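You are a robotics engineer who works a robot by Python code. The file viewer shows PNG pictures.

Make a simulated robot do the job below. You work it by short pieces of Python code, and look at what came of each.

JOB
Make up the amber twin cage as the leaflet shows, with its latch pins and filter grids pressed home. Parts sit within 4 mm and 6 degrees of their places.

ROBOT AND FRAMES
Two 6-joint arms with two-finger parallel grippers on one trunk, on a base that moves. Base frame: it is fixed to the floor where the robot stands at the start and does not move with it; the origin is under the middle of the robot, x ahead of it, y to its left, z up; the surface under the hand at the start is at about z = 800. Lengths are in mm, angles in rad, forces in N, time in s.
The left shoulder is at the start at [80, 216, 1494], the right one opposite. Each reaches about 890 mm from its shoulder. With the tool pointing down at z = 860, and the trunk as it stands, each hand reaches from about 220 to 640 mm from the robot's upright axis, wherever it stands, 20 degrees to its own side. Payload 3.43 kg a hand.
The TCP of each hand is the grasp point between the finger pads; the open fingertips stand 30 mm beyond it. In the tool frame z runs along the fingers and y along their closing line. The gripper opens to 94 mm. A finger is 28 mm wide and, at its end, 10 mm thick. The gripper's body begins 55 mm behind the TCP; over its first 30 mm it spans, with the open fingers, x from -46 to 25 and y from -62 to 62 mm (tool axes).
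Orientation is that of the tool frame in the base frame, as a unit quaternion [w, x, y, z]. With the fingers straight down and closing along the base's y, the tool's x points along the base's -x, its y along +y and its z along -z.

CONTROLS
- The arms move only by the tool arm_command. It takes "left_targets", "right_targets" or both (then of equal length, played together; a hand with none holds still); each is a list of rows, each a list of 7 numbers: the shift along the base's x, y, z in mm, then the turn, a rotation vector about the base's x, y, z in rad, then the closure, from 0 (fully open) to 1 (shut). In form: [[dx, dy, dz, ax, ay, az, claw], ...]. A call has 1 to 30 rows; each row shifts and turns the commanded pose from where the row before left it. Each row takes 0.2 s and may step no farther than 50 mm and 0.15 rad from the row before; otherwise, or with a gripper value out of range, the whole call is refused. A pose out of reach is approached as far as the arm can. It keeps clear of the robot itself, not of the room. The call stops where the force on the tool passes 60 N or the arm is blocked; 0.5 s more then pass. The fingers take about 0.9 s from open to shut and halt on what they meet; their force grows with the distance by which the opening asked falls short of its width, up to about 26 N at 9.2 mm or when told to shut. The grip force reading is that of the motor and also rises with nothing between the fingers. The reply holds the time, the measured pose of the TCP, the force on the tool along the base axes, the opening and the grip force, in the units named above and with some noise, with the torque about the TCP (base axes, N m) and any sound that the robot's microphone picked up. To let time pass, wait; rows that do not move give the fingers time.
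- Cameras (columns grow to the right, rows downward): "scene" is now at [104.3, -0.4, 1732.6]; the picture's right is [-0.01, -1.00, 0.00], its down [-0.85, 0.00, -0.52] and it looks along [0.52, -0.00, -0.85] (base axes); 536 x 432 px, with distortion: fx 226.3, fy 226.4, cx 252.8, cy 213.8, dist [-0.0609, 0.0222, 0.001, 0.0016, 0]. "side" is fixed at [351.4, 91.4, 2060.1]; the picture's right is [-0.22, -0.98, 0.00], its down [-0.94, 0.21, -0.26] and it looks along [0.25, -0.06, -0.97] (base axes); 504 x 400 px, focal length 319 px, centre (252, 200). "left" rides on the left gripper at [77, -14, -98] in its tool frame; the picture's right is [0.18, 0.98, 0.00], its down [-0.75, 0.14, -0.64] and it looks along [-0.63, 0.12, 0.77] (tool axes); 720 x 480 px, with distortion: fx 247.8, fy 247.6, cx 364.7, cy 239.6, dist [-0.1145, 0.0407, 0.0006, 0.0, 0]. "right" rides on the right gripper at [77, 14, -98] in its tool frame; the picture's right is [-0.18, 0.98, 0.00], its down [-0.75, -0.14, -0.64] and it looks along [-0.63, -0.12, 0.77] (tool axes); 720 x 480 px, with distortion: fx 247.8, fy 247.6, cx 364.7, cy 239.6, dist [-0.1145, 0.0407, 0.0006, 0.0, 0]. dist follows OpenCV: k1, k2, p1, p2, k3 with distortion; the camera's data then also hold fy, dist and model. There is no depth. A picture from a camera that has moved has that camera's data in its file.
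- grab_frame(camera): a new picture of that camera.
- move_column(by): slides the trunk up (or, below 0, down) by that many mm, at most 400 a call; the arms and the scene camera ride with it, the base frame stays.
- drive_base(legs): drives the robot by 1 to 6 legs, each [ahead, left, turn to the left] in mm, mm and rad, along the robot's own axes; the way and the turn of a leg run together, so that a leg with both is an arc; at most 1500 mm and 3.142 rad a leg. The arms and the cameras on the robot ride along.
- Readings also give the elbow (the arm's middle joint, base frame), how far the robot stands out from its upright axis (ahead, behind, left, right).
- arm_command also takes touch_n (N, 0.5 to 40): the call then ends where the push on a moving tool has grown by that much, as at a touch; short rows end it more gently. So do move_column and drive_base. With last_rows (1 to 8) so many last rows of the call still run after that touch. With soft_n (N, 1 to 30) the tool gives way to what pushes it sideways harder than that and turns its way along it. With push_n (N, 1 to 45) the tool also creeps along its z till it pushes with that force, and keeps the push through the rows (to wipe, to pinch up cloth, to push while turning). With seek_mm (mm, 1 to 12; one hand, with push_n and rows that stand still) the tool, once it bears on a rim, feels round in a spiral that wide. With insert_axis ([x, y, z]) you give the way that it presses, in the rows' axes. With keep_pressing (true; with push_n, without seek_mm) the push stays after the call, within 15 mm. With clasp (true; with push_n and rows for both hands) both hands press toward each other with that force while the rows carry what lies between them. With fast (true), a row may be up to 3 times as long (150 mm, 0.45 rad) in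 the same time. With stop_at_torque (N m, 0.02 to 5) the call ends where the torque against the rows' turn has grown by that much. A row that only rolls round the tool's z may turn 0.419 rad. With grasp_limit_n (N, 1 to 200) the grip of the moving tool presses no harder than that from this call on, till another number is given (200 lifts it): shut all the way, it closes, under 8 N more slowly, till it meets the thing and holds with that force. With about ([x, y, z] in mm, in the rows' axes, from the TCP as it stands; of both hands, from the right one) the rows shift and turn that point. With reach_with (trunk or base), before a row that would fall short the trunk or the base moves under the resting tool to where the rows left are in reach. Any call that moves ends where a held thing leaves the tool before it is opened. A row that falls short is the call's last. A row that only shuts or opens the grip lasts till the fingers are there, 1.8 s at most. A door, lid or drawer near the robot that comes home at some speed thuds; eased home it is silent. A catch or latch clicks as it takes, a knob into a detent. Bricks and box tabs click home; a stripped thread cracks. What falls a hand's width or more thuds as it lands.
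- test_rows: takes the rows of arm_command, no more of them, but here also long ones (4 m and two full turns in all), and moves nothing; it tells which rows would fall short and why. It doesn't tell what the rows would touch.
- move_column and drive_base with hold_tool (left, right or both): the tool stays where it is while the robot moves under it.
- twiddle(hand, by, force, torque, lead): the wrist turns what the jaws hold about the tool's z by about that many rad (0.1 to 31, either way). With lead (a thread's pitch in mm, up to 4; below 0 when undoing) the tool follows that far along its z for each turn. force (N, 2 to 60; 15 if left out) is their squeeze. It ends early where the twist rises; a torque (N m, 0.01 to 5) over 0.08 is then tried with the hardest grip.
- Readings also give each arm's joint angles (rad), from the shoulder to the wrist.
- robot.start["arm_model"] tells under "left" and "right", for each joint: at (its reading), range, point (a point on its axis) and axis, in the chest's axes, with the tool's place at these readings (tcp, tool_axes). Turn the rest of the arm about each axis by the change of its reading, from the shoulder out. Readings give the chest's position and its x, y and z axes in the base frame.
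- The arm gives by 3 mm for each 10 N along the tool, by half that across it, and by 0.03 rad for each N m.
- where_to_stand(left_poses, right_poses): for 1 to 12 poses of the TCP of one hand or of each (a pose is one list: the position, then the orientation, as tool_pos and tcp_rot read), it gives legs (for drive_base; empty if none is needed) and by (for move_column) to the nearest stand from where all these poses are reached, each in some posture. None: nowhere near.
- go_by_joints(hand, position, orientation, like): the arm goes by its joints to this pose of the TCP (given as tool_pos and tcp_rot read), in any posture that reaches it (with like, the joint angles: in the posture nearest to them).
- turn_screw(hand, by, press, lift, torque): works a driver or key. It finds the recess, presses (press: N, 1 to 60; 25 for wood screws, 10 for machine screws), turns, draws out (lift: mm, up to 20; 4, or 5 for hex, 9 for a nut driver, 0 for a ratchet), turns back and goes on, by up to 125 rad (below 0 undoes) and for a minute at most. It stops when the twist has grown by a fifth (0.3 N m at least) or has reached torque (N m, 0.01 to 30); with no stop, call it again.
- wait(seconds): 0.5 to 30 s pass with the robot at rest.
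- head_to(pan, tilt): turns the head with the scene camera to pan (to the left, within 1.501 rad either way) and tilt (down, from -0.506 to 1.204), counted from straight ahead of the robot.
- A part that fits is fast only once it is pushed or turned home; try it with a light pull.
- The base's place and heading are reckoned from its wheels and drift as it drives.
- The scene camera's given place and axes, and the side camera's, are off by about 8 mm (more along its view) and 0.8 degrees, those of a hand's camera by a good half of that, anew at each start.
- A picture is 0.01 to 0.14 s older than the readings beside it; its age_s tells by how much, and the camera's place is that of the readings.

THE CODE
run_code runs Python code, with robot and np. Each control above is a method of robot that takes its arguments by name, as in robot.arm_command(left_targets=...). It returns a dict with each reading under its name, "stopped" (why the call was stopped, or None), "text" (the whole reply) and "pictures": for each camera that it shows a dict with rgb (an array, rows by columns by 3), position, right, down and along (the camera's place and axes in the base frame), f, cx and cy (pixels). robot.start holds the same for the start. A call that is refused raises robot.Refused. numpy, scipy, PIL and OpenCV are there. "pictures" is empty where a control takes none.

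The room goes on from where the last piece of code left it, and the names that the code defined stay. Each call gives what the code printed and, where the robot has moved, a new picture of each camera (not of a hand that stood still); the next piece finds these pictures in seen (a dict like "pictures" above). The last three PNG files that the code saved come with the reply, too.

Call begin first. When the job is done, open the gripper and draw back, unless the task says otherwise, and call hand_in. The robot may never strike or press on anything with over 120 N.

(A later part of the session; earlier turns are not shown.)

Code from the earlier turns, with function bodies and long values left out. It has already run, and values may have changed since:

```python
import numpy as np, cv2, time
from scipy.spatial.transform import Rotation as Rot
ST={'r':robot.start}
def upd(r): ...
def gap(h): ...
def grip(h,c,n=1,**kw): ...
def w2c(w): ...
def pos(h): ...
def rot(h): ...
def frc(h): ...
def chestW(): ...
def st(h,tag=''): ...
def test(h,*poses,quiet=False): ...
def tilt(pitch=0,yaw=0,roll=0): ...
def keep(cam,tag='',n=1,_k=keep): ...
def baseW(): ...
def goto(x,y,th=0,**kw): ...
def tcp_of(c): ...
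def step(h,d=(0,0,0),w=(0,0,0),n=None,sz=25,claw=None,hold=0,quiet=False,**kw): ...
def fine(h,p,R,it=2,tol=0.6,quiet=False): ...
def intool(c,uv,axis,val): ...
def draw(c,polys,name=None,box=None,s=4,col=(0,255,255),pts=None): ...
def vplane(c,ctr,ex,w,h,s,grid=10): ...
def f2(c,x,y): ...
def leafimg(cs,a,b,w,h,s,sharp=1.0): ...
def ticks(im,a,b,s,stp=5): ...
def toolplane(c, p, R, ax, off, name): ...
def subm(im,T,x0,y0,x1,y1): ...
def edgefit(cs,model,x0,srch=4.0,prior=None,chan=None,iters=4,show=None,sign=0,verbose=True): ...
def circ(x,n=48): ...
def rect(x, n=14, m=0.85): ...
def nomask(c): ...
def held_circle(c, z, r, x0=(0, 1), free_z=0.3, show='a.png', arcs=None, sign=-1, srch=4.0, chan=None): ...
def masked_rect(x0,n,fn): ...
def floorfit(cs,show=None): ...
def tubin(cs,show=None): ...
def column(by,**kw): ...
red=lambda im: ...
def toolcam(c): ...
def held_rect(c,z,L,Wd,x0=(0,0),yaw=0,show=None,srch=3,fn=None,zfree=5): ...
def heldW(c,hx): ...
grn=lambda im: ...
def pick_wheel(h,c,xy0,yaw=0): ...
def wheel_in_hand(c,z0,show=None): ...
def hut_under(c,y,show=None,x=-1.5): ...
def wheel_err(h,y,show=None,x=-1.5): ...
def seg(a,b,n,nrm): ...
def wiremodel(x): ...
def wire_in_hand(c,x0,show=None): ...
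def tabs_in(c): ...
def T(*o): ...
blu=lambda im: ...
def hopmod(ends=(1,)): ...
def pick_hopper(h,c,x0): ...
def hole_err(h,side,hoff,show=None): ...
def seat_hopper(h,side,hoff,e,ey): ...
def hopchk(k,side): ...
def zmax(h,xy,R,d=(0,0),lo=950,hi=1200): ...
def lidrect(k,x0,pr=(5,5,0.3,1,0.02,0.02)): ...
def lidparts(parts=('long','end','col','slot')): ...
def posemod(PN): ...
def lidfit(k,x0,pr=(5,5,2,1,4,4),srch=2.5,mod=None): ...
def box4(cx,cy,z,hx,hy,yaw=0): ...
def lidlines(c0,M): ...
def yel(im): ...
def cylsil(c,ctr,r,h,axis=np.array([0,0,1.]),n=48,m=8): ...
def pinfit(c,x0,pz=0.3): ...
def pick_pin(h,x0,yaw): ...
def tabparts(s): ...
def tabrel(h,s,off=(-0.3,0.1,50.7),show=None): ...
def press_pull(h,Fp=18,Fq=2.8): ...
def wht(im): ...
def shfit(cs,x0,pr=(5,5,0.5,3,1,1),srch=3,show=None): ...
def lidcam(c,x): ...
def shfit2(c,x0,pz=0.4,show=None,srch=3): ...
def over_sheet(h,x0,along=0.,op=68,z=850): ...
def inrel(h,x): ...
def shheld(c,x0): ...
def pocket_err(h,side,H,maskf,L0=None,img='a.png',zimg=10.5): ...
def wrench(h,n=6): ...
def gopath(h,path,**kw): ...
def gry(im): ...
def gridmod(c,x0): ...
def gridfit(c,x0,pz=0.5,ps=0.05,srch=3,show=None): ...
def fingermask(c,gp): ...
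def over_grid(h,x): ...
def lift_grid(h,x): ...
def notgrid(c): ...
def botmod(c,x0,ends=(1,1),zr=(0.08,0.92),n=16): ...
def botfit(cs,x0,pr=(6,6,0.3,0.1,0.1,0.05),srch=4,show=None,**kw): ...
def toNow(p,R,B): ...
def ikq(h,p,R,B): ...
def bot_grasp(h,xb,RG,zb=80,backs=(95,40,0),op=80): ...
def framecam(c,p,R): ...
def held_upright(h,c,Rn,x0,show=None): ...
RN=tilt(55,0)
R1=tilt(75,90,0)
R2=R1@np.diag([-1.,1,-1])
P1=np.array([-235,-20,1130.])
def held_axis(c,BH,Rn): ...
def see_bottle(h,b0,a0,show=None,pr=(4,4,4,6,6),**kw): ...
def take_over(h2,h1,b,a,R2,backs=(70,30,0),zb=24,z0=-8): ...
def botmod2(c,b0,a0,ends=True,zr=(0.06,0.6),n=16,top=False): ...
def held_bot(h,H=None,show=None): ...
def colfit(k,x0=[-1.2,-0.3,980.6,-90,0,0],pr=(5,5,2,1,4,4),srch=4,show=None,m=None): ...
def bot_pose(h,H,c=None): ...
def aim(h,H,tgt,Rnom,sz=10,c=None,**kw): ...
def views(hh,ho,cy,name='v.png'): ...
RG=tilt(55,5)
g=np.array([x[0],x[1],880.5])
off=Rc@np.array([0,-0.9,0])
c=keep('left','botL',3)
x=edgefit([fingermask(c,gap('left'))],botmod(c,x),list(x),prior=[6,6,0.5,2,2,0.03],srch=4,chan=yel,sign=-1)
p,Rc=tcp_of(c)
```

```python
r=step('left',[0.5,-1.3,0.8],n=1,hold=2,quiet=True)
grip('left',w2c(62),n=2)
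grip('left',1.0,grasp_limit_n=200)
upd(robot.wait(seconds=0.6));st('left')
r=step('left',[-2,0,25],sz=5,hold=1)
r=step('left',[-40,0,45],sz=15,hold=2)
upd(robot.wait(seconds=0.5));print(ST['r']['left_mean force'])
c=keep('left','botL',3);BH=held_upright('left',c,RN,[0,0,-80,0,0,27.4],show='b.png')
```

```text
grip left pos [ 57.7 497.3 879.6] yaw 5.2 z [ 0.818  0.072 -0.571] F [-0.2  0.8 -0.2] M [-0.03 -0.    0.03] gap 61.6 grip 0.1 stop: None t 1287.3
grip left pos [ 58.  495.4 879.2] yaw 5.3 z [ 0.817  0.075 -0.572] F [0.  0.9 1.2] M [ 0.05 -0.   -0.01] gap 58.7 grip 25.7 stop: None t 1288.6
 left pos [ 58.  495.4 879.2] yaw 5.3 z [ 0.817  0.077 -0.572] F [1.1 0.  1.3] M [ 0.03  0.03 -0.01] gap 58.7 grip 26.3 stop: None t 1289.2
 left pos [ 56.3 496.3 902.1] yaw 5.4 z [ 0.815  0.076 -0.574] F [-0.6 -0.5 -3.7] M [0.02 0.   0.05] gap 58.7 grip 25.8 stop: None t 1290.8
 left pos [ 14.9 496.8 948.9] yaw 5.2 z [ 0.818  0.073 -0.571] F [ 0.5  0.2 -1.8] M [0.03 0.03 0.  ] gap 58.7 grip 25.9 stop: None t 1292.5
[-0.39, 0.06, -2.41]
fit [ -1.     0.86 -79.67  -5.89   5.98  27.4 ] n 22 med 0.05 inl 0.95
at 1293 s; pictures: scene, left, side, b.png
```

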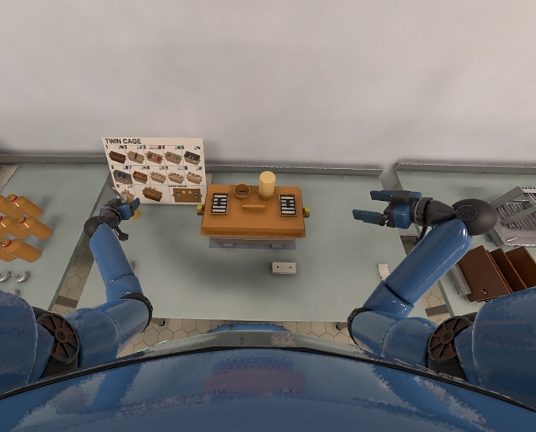

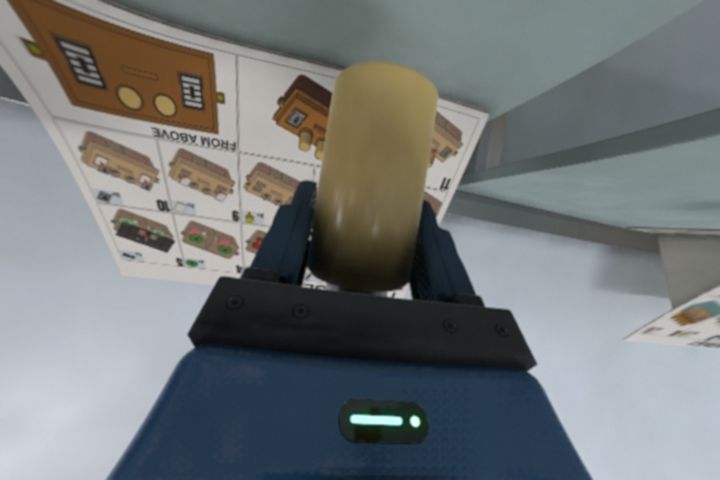

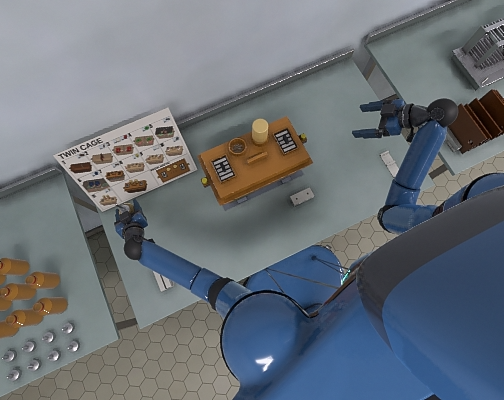

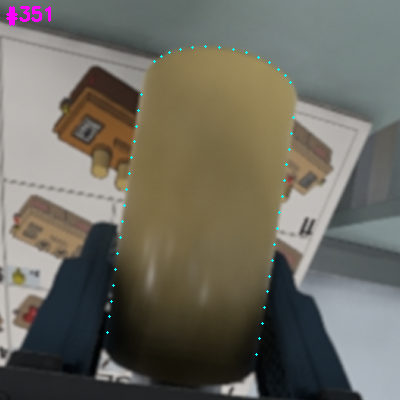

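```python
print(gopath('left',[(np.array([-60,440,1060.]),tilt(55,0)),(np.array([-110,330,1100.]),tilt(58,-30))],step=25,astep=0.08))
column(47,touch_n=20)
goto(-690,0,0.0)
print(baseW(),chestW()[0],pos('left'),pos('right'))
print(P1,np.round(R1,3),np.round(R2,3))
R1m=tilt(75,-90,0);P1m=np.array([-235,20,1130.]);R2m=R1m@np.diag([-1,1,-1.])
print(np.round(R2m-tilt(105,90,180),3))
print(test('left',(np.array([-235,200,1140.]),tilt(68,-65)),(P1m,R1m)))
rp=[(np.array([-235,-220,1150.]),tilt(70,70,0)),(np.array([-235,-180,1110.]),tilt(90,85,60)),(np.array([-235,-170,1080.]),tilt(100,90,120)),(np.array([-235,-130,1045.]),tilt(105,90,180)),(np.array([-235,11,1078.]),tilt(105,90,180))]
print(test('right',*rp))
```

```text
left 3 rows: every row is in reach
 left pos [-110.3  329.9 1101.6] yaw -29.7 z [ 0.735 -0.42  -0.532] F [-0.9 -0.3 -2.9] M [ 0.    0.   -0.01] gap 58.6 grip 25.3 stop: None t 1296.5
True
column 47 None chest z 1497.6 L [-111.  330. 1147.] R [-119. -328. 1217.]
drive stop: None [-694.686   -1.91     0.01 ]
(np.float64(-694.6861276488914), np.float64(-1.910270482891974), np.float64(0.009532291518242282)) [-694.686   -1.91  1499.7  ] [-235.027  328.848 1149.   ] [-242.149 -329.505 1217.4  ]
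[-235.  -20. 1130.] [[-0.    -1.     0.   ]
 [-0.259  0.     0.966]
 [-0.966  0.    -0.259]] [[ 0.    -1.    -0.   ]
 [ 0.259  0.    -0.966]
 [ 0.966  0.     0.259]]
[[ 0.  0. -0.]
 [ 0.  0.  0.]
 [ 0. -0.  0.]]
left 4 rows: every row is in reach
True
right 12 rows: every row is in reach
True
at 1302 s; pictures: scene, right, left, side
```

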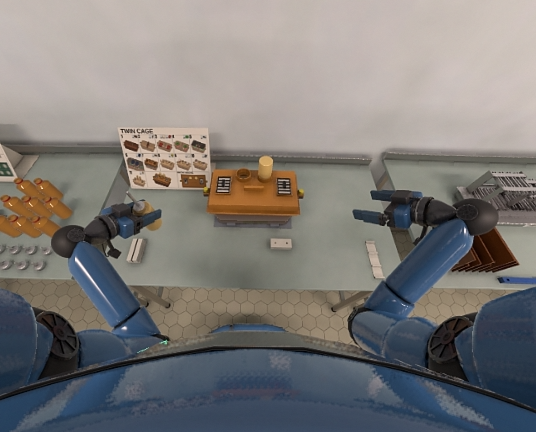

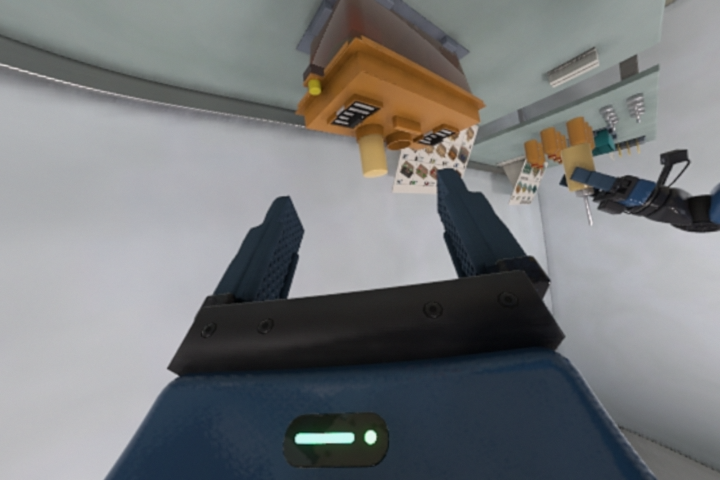

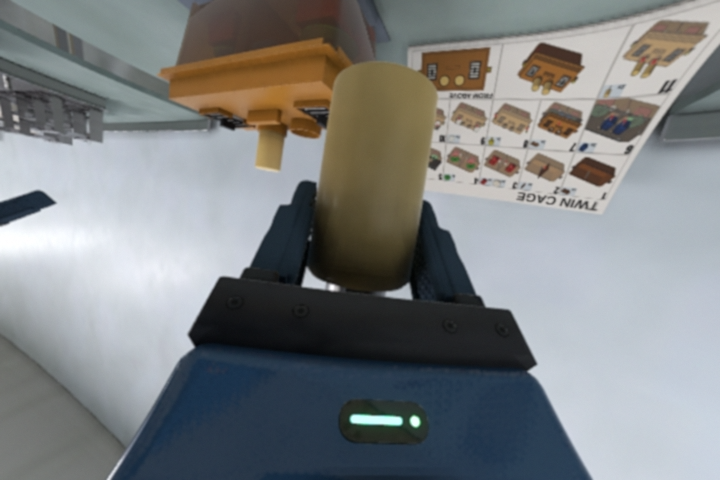

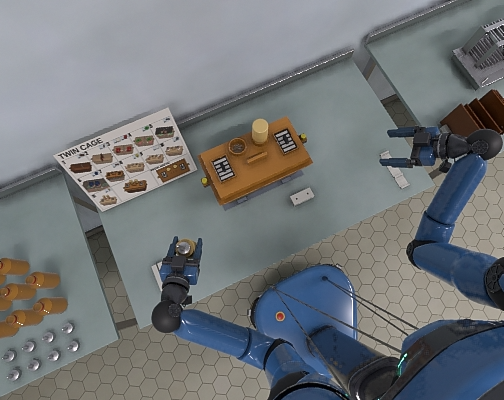

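```python
print(gopath('right',rp[:4],step=30,astep=0.12))
print(gopath('left',[(np.array([-235,200,1140.]),tilt(68,-65)),(P1m,R1m)],step=25,astep=0.08))
upd(robot.wait(seconds=0.6))
c=keep('left','botL',3);BH=held_upright('left',c,RN,list(BH))
b,a=held_axis(c,BH,RN);print(b,a)
b,a,k=see_bottle('right',b,a,show='b.png');p,Rc=tcp_of(k);print(b,a,(Rc.T@(b+24*a-p)).round(1))
```

```text
right 11 rows: every row is in reach
   !! off target by [3.464 3.051 1.1  ]
 right pos [-236.4 -130.8 1044. ] yaw -90.1 z [-0.     0.965  0.261] F [ 0.1  0.5 -0.2] M [ 0.02 -0.    0.  ] gap 84.1 grip 0.1 stop: None t 1310.8
True
left 4 rows: every row is in reach
 left pos [-236.9   19.  1132.1] yaw -89.9 z [ 0.    -0.964 -0.267] F [-0.6 -0.  -2.3] M [ 0.03 -0.01  0.01] gap 58.6 grip 25.7 stop: None t 1315.8
True
fit [ -1.89   0.62 -79.41  -4.59  15.1   27.4 ] n 30 med 0.04 inl 1.0
[-236.528   -6.204 1057.879] [0.01  0.321 0.947]
fit [-237.     -2.3  1055.73   -2.22    3.02] n 43 med 0.1 inl 0.93
[-237.001   -2.304 1055.729] [0.007 0.323 0.946] [ -2.2  -0.4 139.4]
at 1316 s; pictures: scene, right, left, side, b.png
```

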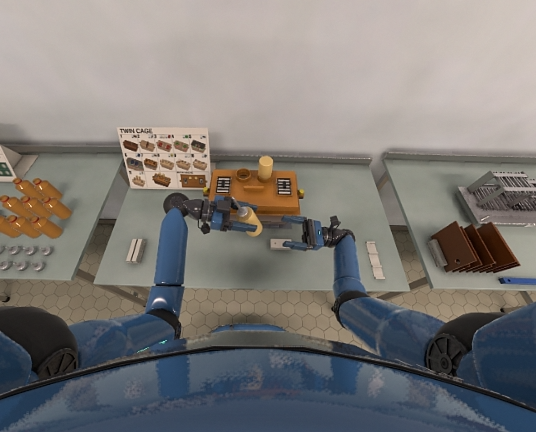

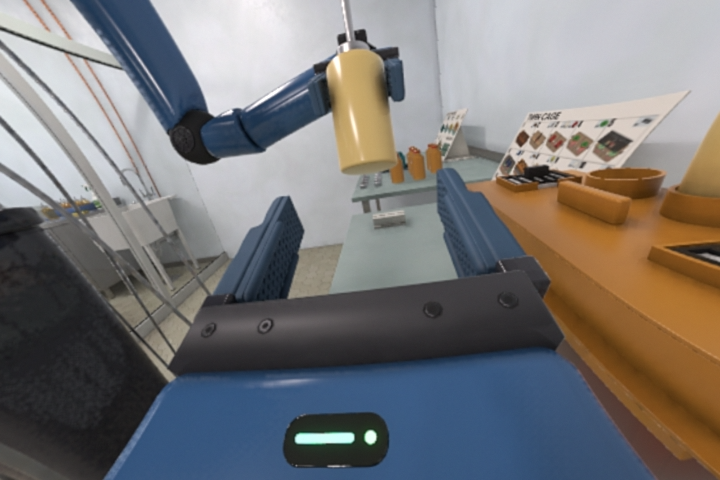

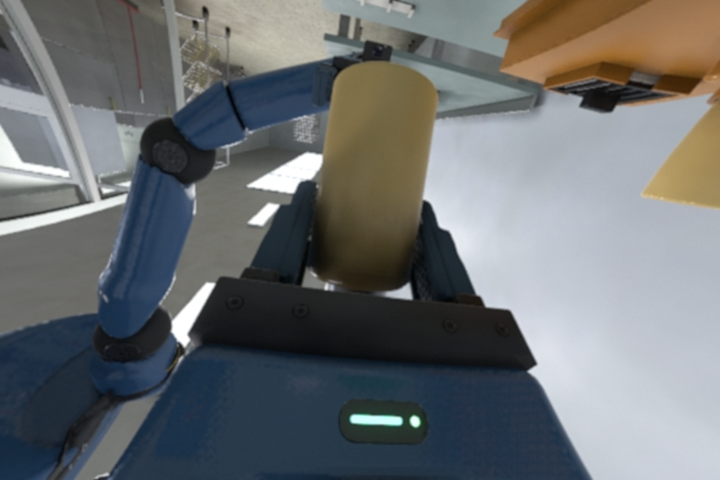

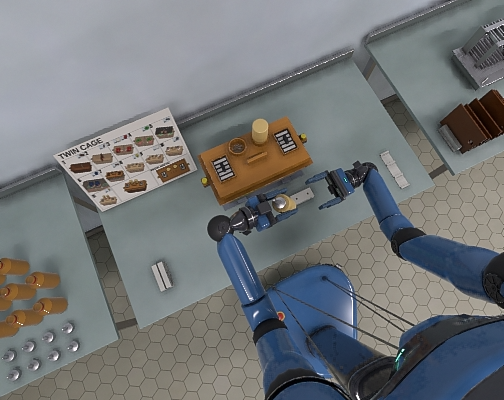

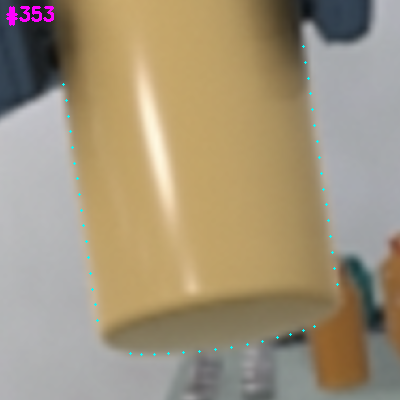

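```python
b,a,k=take_over('right','left',b,a,R2m,backs=(70,30))
```

```text
right pos [-237.5  -54.8 1061.4] yaw -90.0 z [0.004 0.961 0.277] F [-0.1 -0.2  0.4] M [ 0.   -0.02 -0.01] gap 84.1 grip 0.0 stop: None t 1320.2
fit [-236.41   -5.72 1057.51   -5.92    1.55] n 42 med 0.13 inl 0.95
 grasp point in tool [ 2.13  1.37 62.25] axis in tool [ 0.819 -0.007  0.573] other hand F [-1.   0.  -2.7]
 right pos [-236.7  -17.1 1074.8] yaw -90.0 z [0.004 0.961 0.277] F [ 0.  -0.7  0.1] M [0.   0.02 0.  ] gap 84.1 grip 0.0 stop: None t 1322.4
fit [-237.52   -5.44 1054.8     8.26    1.03] n 46 med 0.09 inl 1.0
 grasp point in tool [-2.42  0.28 20.33] axis in tool [ 0.817 -0.001  0.576] other hand F [-0.3  0.3 -2.7]
at 1322 s; pictures: scene, right, side
```

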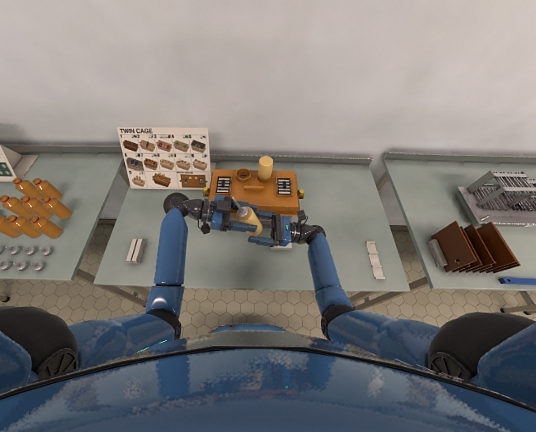

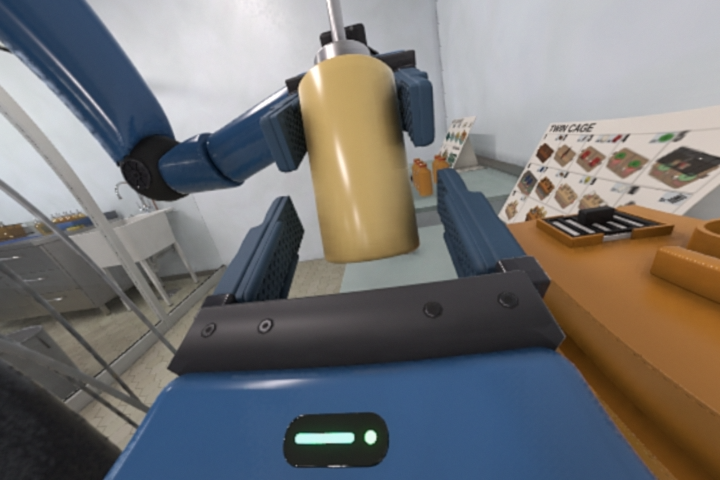

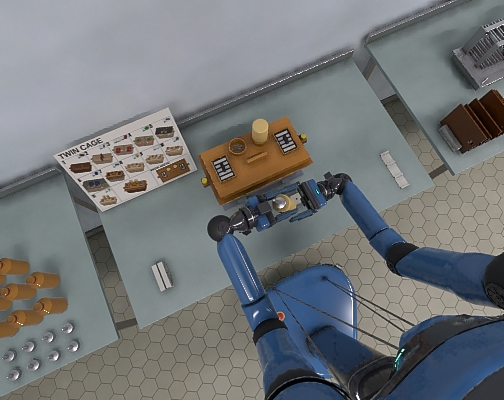

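```python
p,Rc=tcp_of(k)
r=step('right',Rc@np.array([-1.8,0.3,28.5]),sz=5,touch_n=3,hold=2)
b,a,k=see_bottle('right',b,a,zr=(0.3,0.6),ends=False,pr=(1,1,1,6,6));p,Rc=tcp_of(k)
print((Rc.T@(b+24*a-p)).round(2),(Rc.T@a).round(3),frc('left'),frc('right'))
```

```text
right pos [-235.7   11.6 1080.2] yaw -90.0 z [0.    0.961 0.278] F [-0.4  0.4  0.4] M [-0.   -0.02  0.  ] gap 84.1 grip 0.1 stop: None t 1324.2
fit [-236.63    2.39 1074.96   -3.91   -1.1 ] n 30 med 0.21 inl 0.83
[16.91 -1.69  5.46] [0.819 0.005 0.574] [-0.169 -0.267 -1.7  ] [-0.413  0.412  0.4  ]
at 1324 s; pictures: scene, right, side
```

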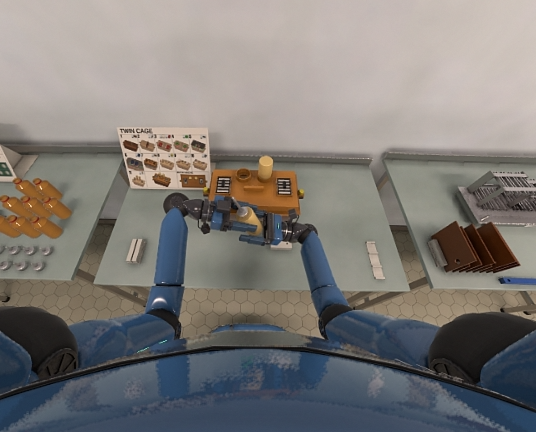

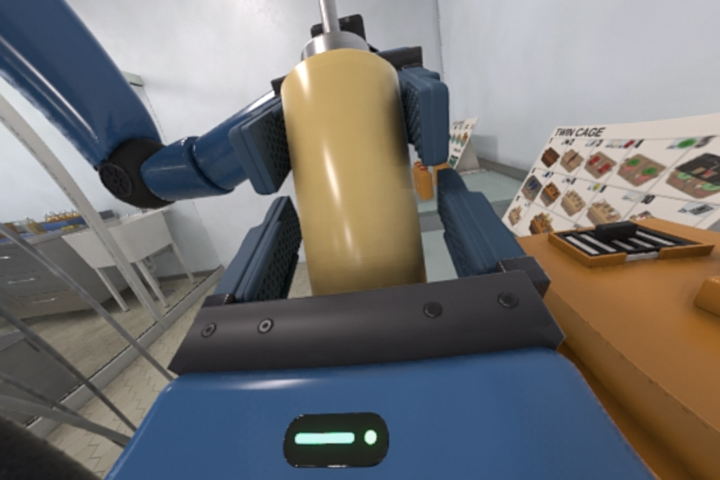

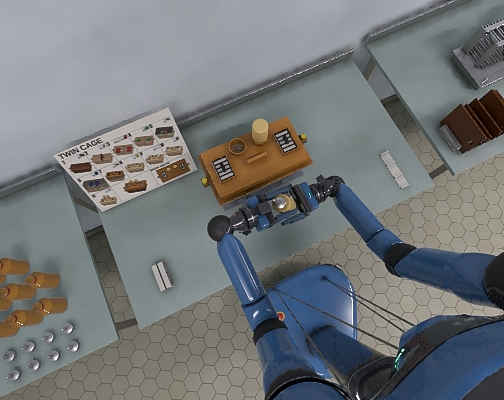

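```python
H0=(np.array([0,-0.5,-8.])-24*np.array([0.819,0,0.574]),np.array([0.819,0,0.574]))
HBr,k=held_bot('right',H0,'b.png')
```

```text
fit [-18.7   -0.92 -20.05   0.26  -5.34] n 49 med 0.14 inl 0.76
 held: z_b 24 at [ 0.99 -1.04 -6.32] shoulder at [63.33 -1.41 37.16] angle 55.1 side -4.8
at 1324 s; pictures: b.png
```

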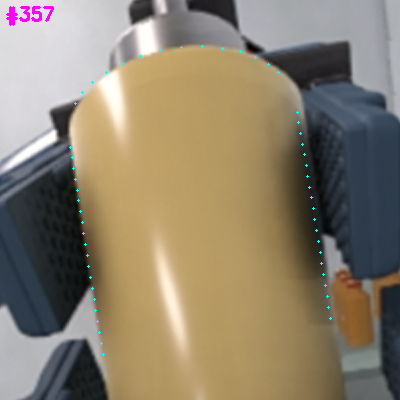

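```python
r=step('right',rot('right')@np.array([0,0,1.5]),n=1,hold=1,quiet=True)
grip('right',w2c(63),n=2);print(frc('left'))
grip('right',1.0,grasp_limit_n=200)
upd(robot.wait(seconds=0.6));st('right');st('left')
```

```text
grip right pos [-235.3   11.9 1081.9] yaw -89.9 z [-0.001  0.961  0.276] F [-0.4  0.9 -1.3] M [ 0.   -0.03 -0.01] gap 63.6 grip 0.0 stop: None t 1325.7
[ 0.631 -0.363 -2.3  ]
grip right pos [-235.6   12.  1081.4] yaw -90.0 z [0.    0.961 0.278] F [-1.  -0.1 -0.2] M [ 0.   -0.03  0.  ] gap 59.3 grip 25.6 stop: None t 1326.8
 right pos [-235.7   11.9 1081.4] yaw -90.0 z [0.    0.961 0.278] F [-3.  -0.5  1. ] M [ 0.04 -0.07  0.01] gap 59.3 grip 25.6 stop: None t 1327.4
 left pos [-236.7   19.3 1132.1] yaw -90.0 z [-0.001 -0.965 -0.264] F [ 1.9  0.3 -2.9] M [ 0.02 -0.08 -0.02] gap 58.6 grip 25.6 stop: None t 1327.4
at 1327 s; pictures: scene, right, side
```

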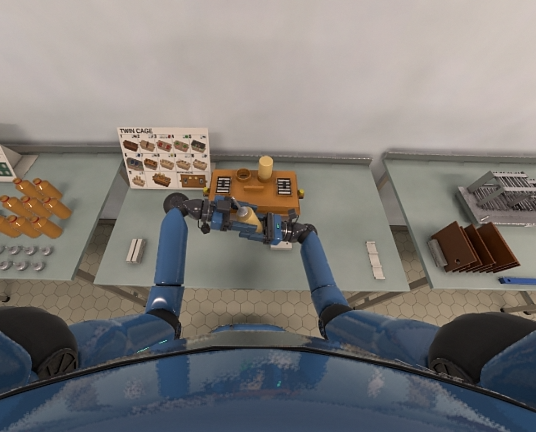

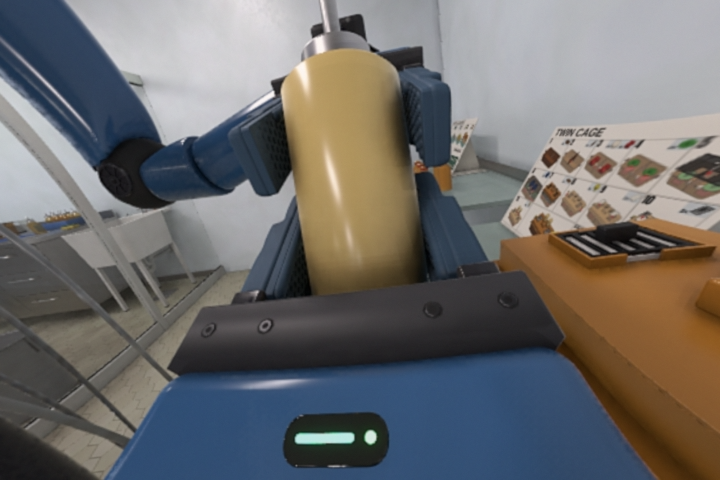

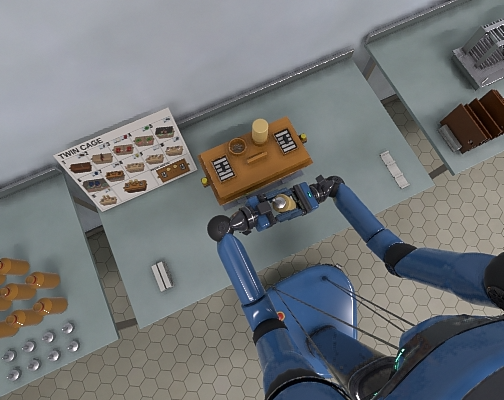

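```python
grip('left',w2c(66),n=2)
upd(robot.wait(seconds=0.6));st('right');print(ST['r']['right_mean force'],ST['r']['left_mean force'])
grip('left',w2c(84),n=2)
HBr,k=held_bot('right',HBr)
z=rot('left')[:,2]
r=step('left',-z*60,sz=8,touch_n=3)
if not r['stopped']: r=step('left',-z*70,sz=20,hold=1)
HBr,k=held_bot('right',HBr,'b.png')
```

```text
grip left pos [-237.3   19.3 1131.7] yaw -89.9 z [ 0.001 -0.964 -0.266] F [ 0.2 -0.5  0.3] M [-0.01 -0.01  0.03] gap 65.7 grip 0.1 stop: None t 1328.4
 right pos [-235.    12.2 1080.9] yaw -90.0 z [0.    0.961 0.278] F [-0.1 -0.1 -0.5] M [-0.01  0.01 -0.01] gap 59.3 grip 25.9 stop: None t 1329.0
[-0.14, -0.3, -0.14] [0.27, 0.28, -0.2]
grip left pos [-236.8   19.4 1132.3] yaw -89.9 z [ 0.001 -0.964 -0.266] F [-0.3  0.4 -0.5] M [-0.   -0.01 -0.02] gap 83.9 grip 0.1 stop: None t 1330.0
fit [-18.36   0.6  -24.02 -15.12  -0.57] n 37 med 0.1 inl 0.97
 held: z_b 24 at [  1.13   0.33 -10.02] shoulder at [62.87 -0.52 34.31] angle 54.32 side -11.2
 left pos [-236.9   77.2 1147. ] yaw -89.8 z [ 0.002 -0.964 -0.265] F [0.3 1.1 0.3] M [0.   0.02 0.  ] gap 83.9 grip 0.1 stop: None t 1332.8
 left pos [-236.1  144.5 1166. ] yaw -90.0 z [-0.001 -0.965 -0.264] F [ 0.6 -0.5  0.8] M [-0.   -0.01  0.01] gap 83.9 grip 0.2 stop: None t 1334.3
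fit [-19.13  -0.17 -24.1   22.17   6.6 ] n 45 med 0.09 inl 1.0
 held: z_b 24 at [  0.61  -0.08 -10.45] shoulder at [63.14  0.18 32.77] angle 55.34 side 3.4
at 1334 s; pictures: scene, left, side, b.png
```

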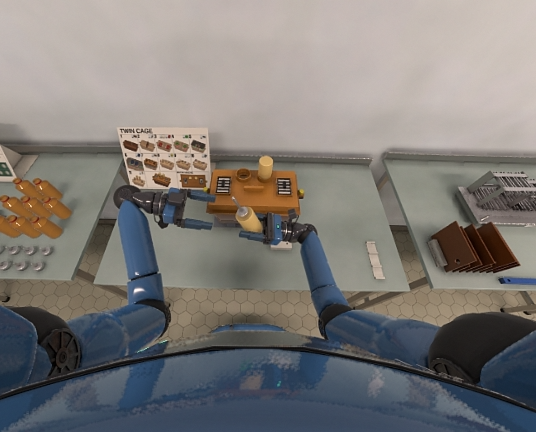

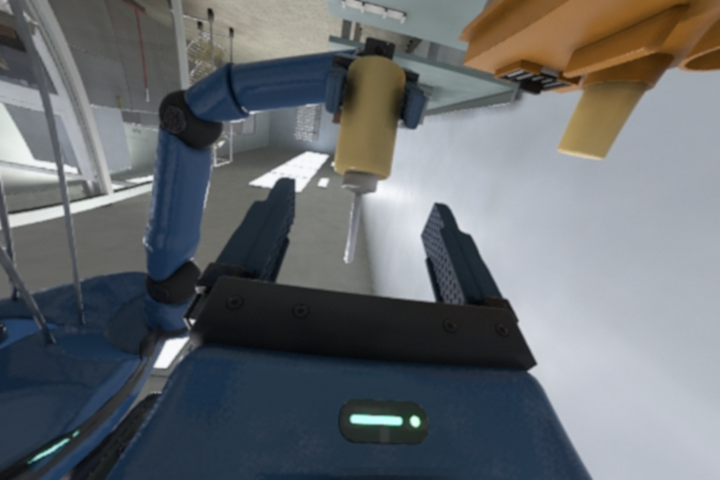

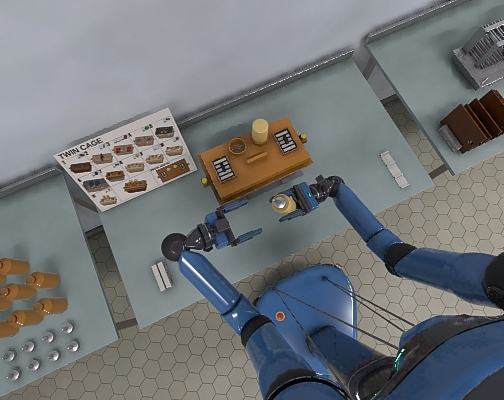

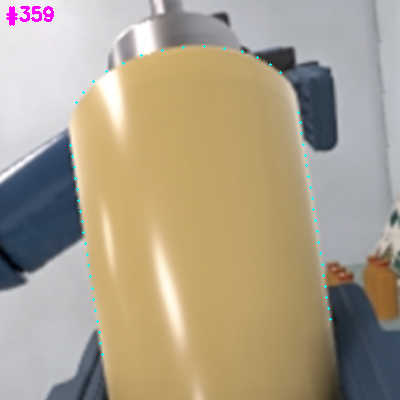

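```python
print(gopath('left',[(np.array([-230,250,1160.]),tilt(62,-65)),(np.array([-220,320,1170.]),tilt(50,-45))]))
path=[(np.array([-237,0,1130.]),tilt(105,90,180)),(np.array([-237,-20,1150.]),tilt(100,90,120)),(np.array([-237,-20,1170.]),tilt(95,90,60)),(np.array([-237,-20,1190.]),tilt(90,90,0)),(np.array([-200,-20,1210.]),tilt(70,50,0)),(np.array([-180,0,1250.]),tilt(55,8,0))]
for p,R in path: print((p+R@(HBr[0]+187*HBr[1])).round(0))
print(gopath('right',path,astep=0.08,step=25))
upd(robot.wait(seconds=0.5));print(ST['r']['right_mean force'])
HBr,k=held_bot('right',HBr,'hb.png')
```

```text
left 4 rows: every row is in reach
 left pos [-220.   321.8 1170.2] yaw -45.1 z [ 0.541 -0.548 -0.638] F [ 0.1 -0.1 -0.6] M [ 0.03 -0.02  0.01] gap 83.9 grip 0.1 stop: None t 1337.5
True
[-237.   45. 1281.]
[-353.   49. 1231.]
[-354.   68. 1110.]
[-237.   62. 1055.]
[-180.    4. 1055.]
[-190.   -1. 1092.]
right 14 rows: every row is in reach
 right pos [-180.9    1.3 1250. ] yaw 7.8 z [ 0.811  0.115 -0.573] F [ 0.4  0.1 -1.3] M [-0.01 -0.01 -0.03] gap 58.8 grip 25.7 stop: None t 1352.8
True
[-0.13, 0.17, -2.22]
fit [-18.52  -0.31 -24.27  -4.49   3.56] n 43 med 0.05 inl 1.0
 held: z_b 24 at [  1.15  -0.18 -10.51] shoulder at [63.43  0.2  33.05] angle 55.03 side 5.1
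at 1353 s; pictures: scene, right, left, side, hb.png
```

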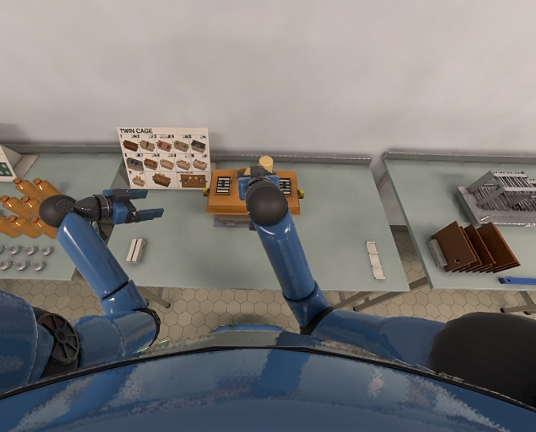

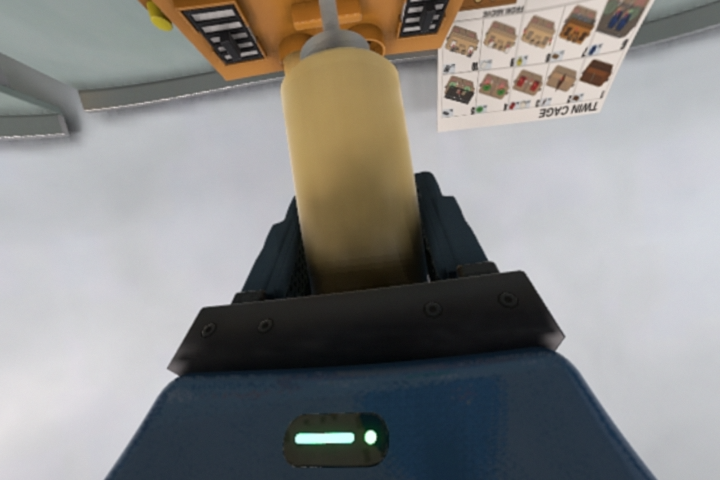

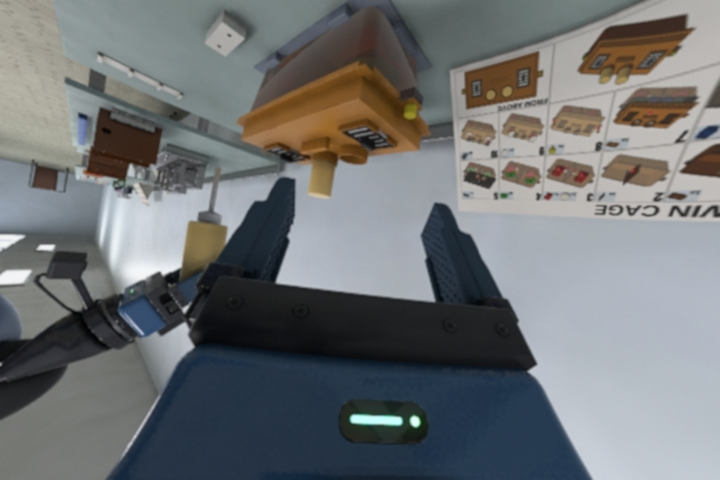

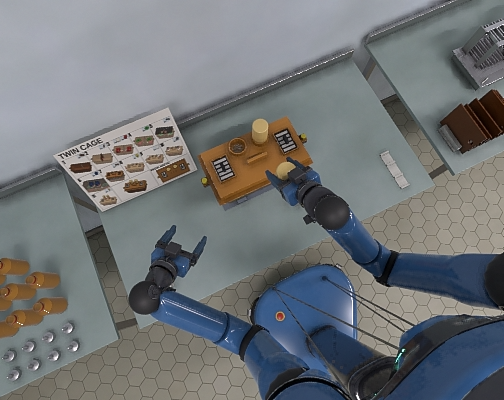

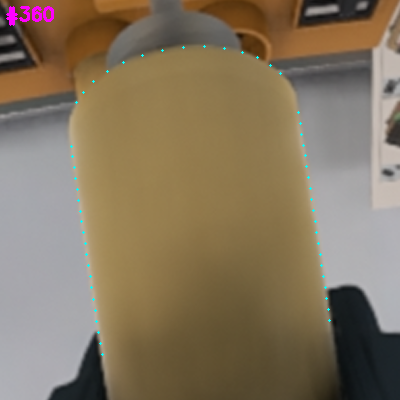

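```python
goto(-570,0,0.0)
column(-47,touch_n=20)
print(baseW(),chestW()[0],pos('left'),pos('right'))
RBr=tilt(55,2)
print(test('right',(np.array([0,45,1200.]),RBr),(np.array([60,45,1200.]),RBr),(np.array([60,45,1050.]),RBr),(np.array([-20,45,1110.]),RBr)))
print(gopath('left',[(np.array([-20,270,1110.]),tilt(45,-65)),(np.array([25,190,1072.]),tilt(42,-80))],step=30))
print(gopath('right',[(np.array([-25,45,1200.]),RBr)],step=25))
upd(robot.wait(seconds=0.5));kl=keep('left','col',3)
x,C=colfit(kl,show='cf.png',m=fingermask(kl,gap('left')),srch=5)
```

```text
drive stop: None [-565.881    1.065    0.011]
column -47 None chest z 1450.6 L [ -97.  324. 1123.] R [ -58.    4. 1203.]
(np.float64(-566.7549302555941), np.float64(1.6937180738572977), np.float64(0.01064731930735125)) [-566.755    1.694 1450.6  ] [ -97.137  324.418 1123.2  ] [ -57.87     4.244 1203.1  ]
right 4 rows: every row is in reach
True
left 2 rows: every row is in reach
 left pos [  22.8  189.9 1071.9] yaw -80.2 z [ 0.116 -0.655 -0.747] F [-0.3 -0.4 -1.2] M [0.03 0.   0.03] gap 83.9 grip 0.1 stop: None t 1362.6
True
right 1 rows: every row is in reach
 right pos [ -25.4   44.5 1200.1] yaw 2.1 z [ 0.82   0.032 -0.572] F [-0.5 -0.4 -2.4] M [ 0.02 -0.03  0.01] gap 58.8 grip 25.4 stop: None t 1363.7
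True
fit [ -2.25   0.15 981.04 -90.03  10.79  -2.9 ] n 145 med 0.26 inl 0.79
 collars R [  49.69  -44.81 1003.53] L [  49.74   45.19 1003.27]
at 1364 s; pictures: scene, right, left, side, cf.png
```

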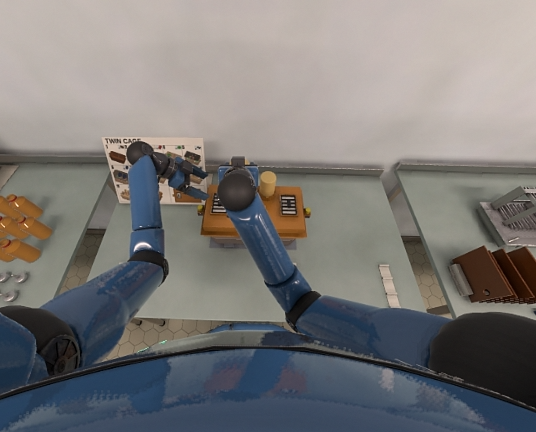

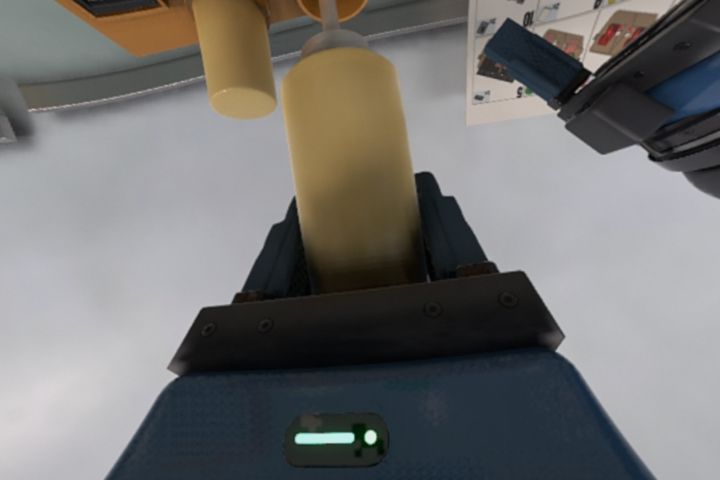

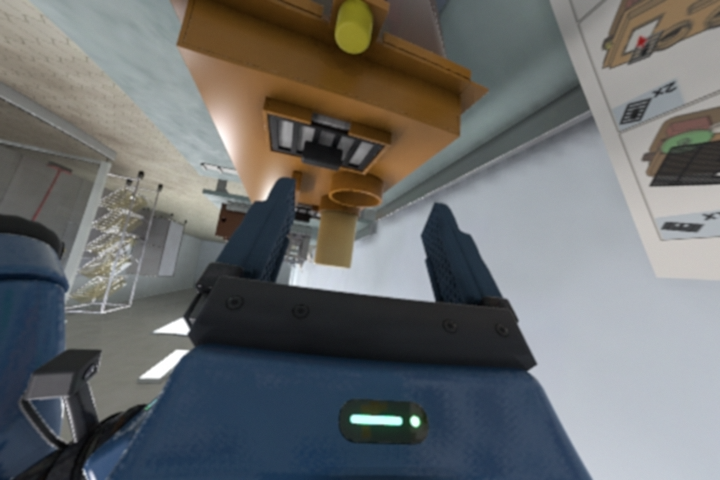

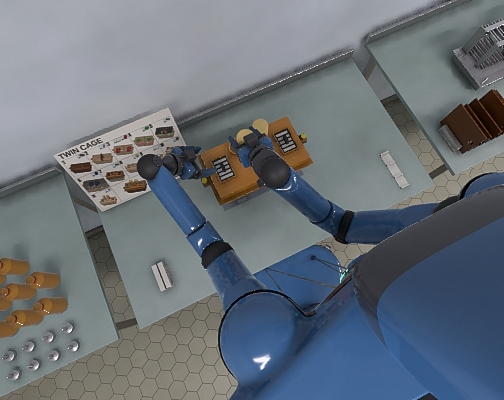

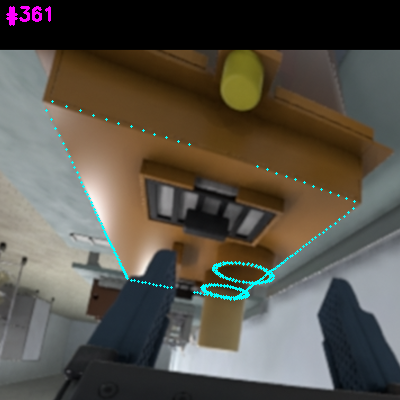

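```python
r=aim('right',HBr,[50,45.2,1125],RBr,sz=15,touch_n=4)
r=aim('right',HBr,[50,45.2,1085],RBr,touch_n=3)
kr,kl=views('right','left',45)
b,a=bot_pose('right',HBr,kr);print(b+100*a,b+187*a,a)
```

```text
right pos [  57.7   43.2 1194.2] yaw 2.1 z [ 0.818  0.027 -0.574] F [-0.1  0.5 -3.4] M [ 0.01 -0.   -0.04] gap 58.8 grip 25.5 stop: None t 1368.2
 right pos [  57.9   44.  1156.9] yaw 1.7 z [ 0.819  0.02  -0.574] F [ 0.3 -0.8 -2.1] M [ 0.   -0.02  0.01] gap 58.8 grip 25.8 stop: None t 1370.3
[  49.635   42.722 1085.46 ] [ 49.577  42.486 998.45 ] [-0.001 -0.003 -1.   ]
at 1370 s; pictures: scene, right, side, v.png
```

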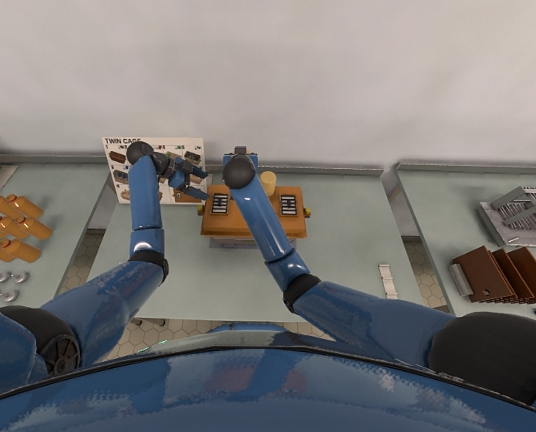

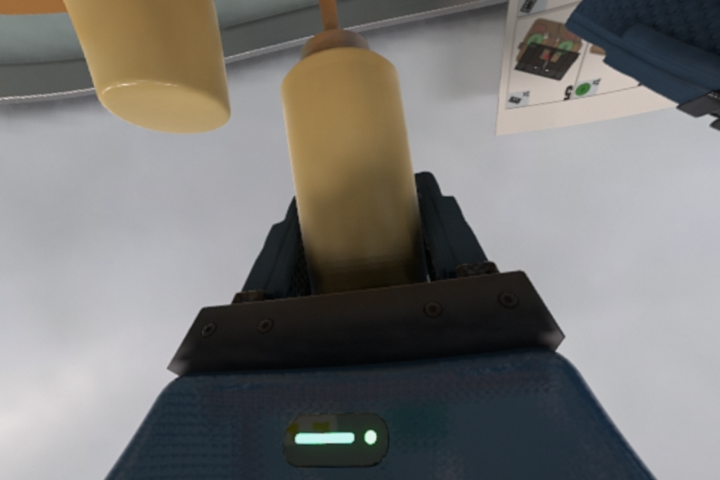

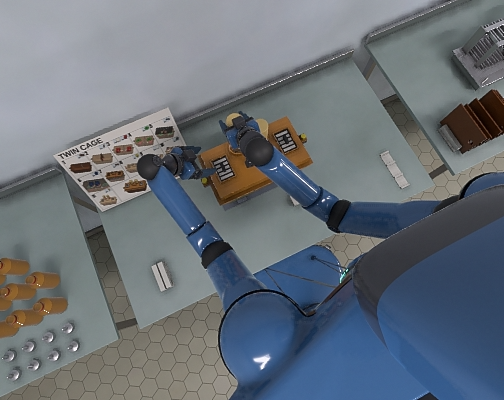

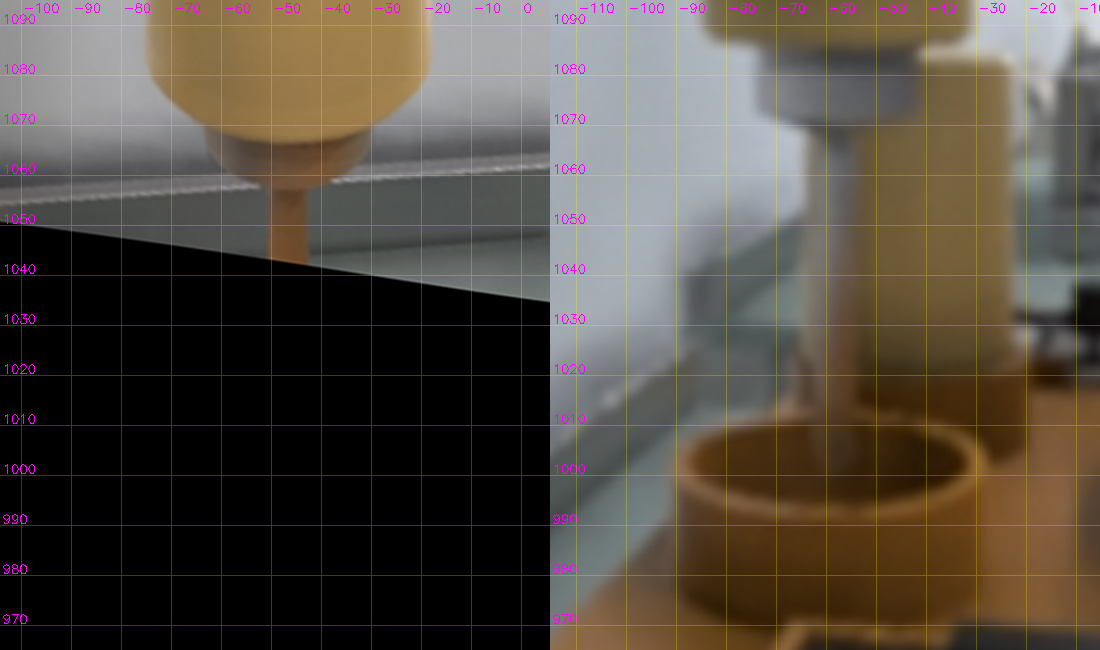

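```python
r=step('right',[1.0,2.2,-38],sz=6,touch_n=2.5,hold=2)
kr,kl=views('right','left',45)
b,a=bot_pose('right',HBr,kr);print(b+100*a,b+187*a,a)
```

```text
right pos [  61.7   48.9 1119.3] yaw 1.7 z [ 0.819  0.02  -0.574] F [-0.3  0.4 -2.8] M [0. 0. 0.] gap 58.8 grip 26.0 stop: None t 1372.4
[  51.049   48.649 1048.131] [ 50.966  48.384 961.122] [-0.001 -0.003 -1.   ]
at 1372 s; pictures: scene, right, side, v.png
```

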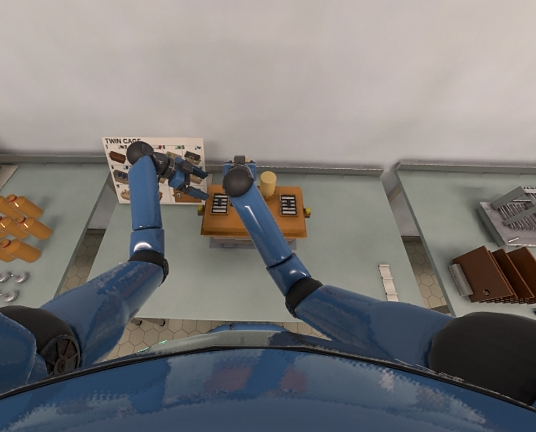

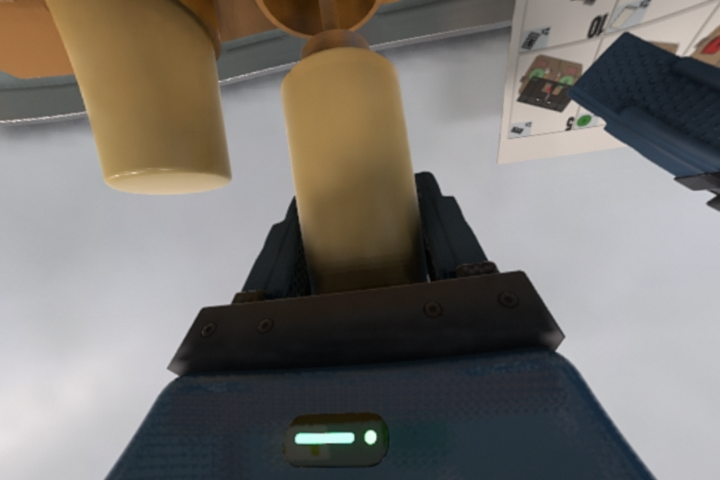

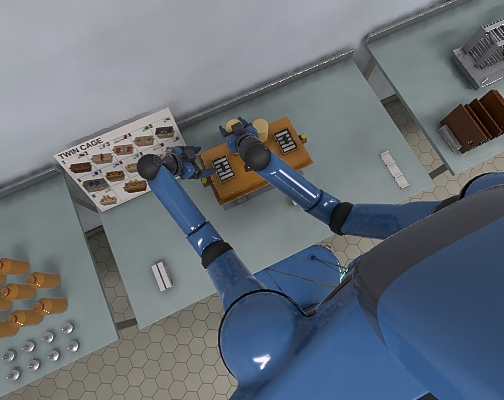

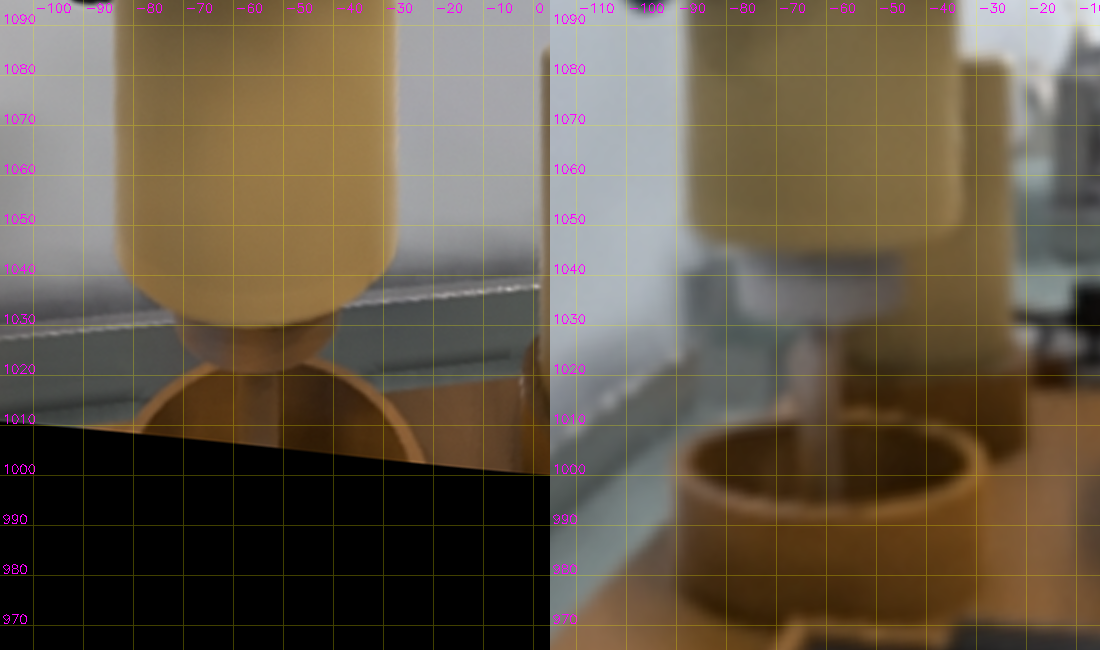

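```python
r=step('right',[-0.6,-2.2,-8],sz=4,touch_n=2.5,hold=2)
r=step('right',[0,0,-29],sz=5,touch_n=2.5,hold=2)
kr,kl=views('right','left',45)
b,a=bot_pose('right',HBr,kr);print(b+100*a,b+187*a,a)
```

```text
right pos [  62.    45.8 1111.7] yaw 1.7 z [ 0.819  0.02  -0.574] F [-0.3  0.7 -2.3] M [-0.02 -0.01  0.02] gap 58.8 grip 25.8 stop: None t 1373.6
 right pos [  62.3   44.6 1081. ] yaw 1.8 z [ 0.819  0.023 -0.574] F [ 0.7 -0.1 -2.8] M [0. 0. 0.] gap 58.8 grip 25.7 stop: None t 1375.4
[  53.303   45.345 1011.264] [ 53.251  45.152 924.254] [-0.001 -0.002 -1.   ]
at 1375 s; pictures: scene, right, side, v.png
```

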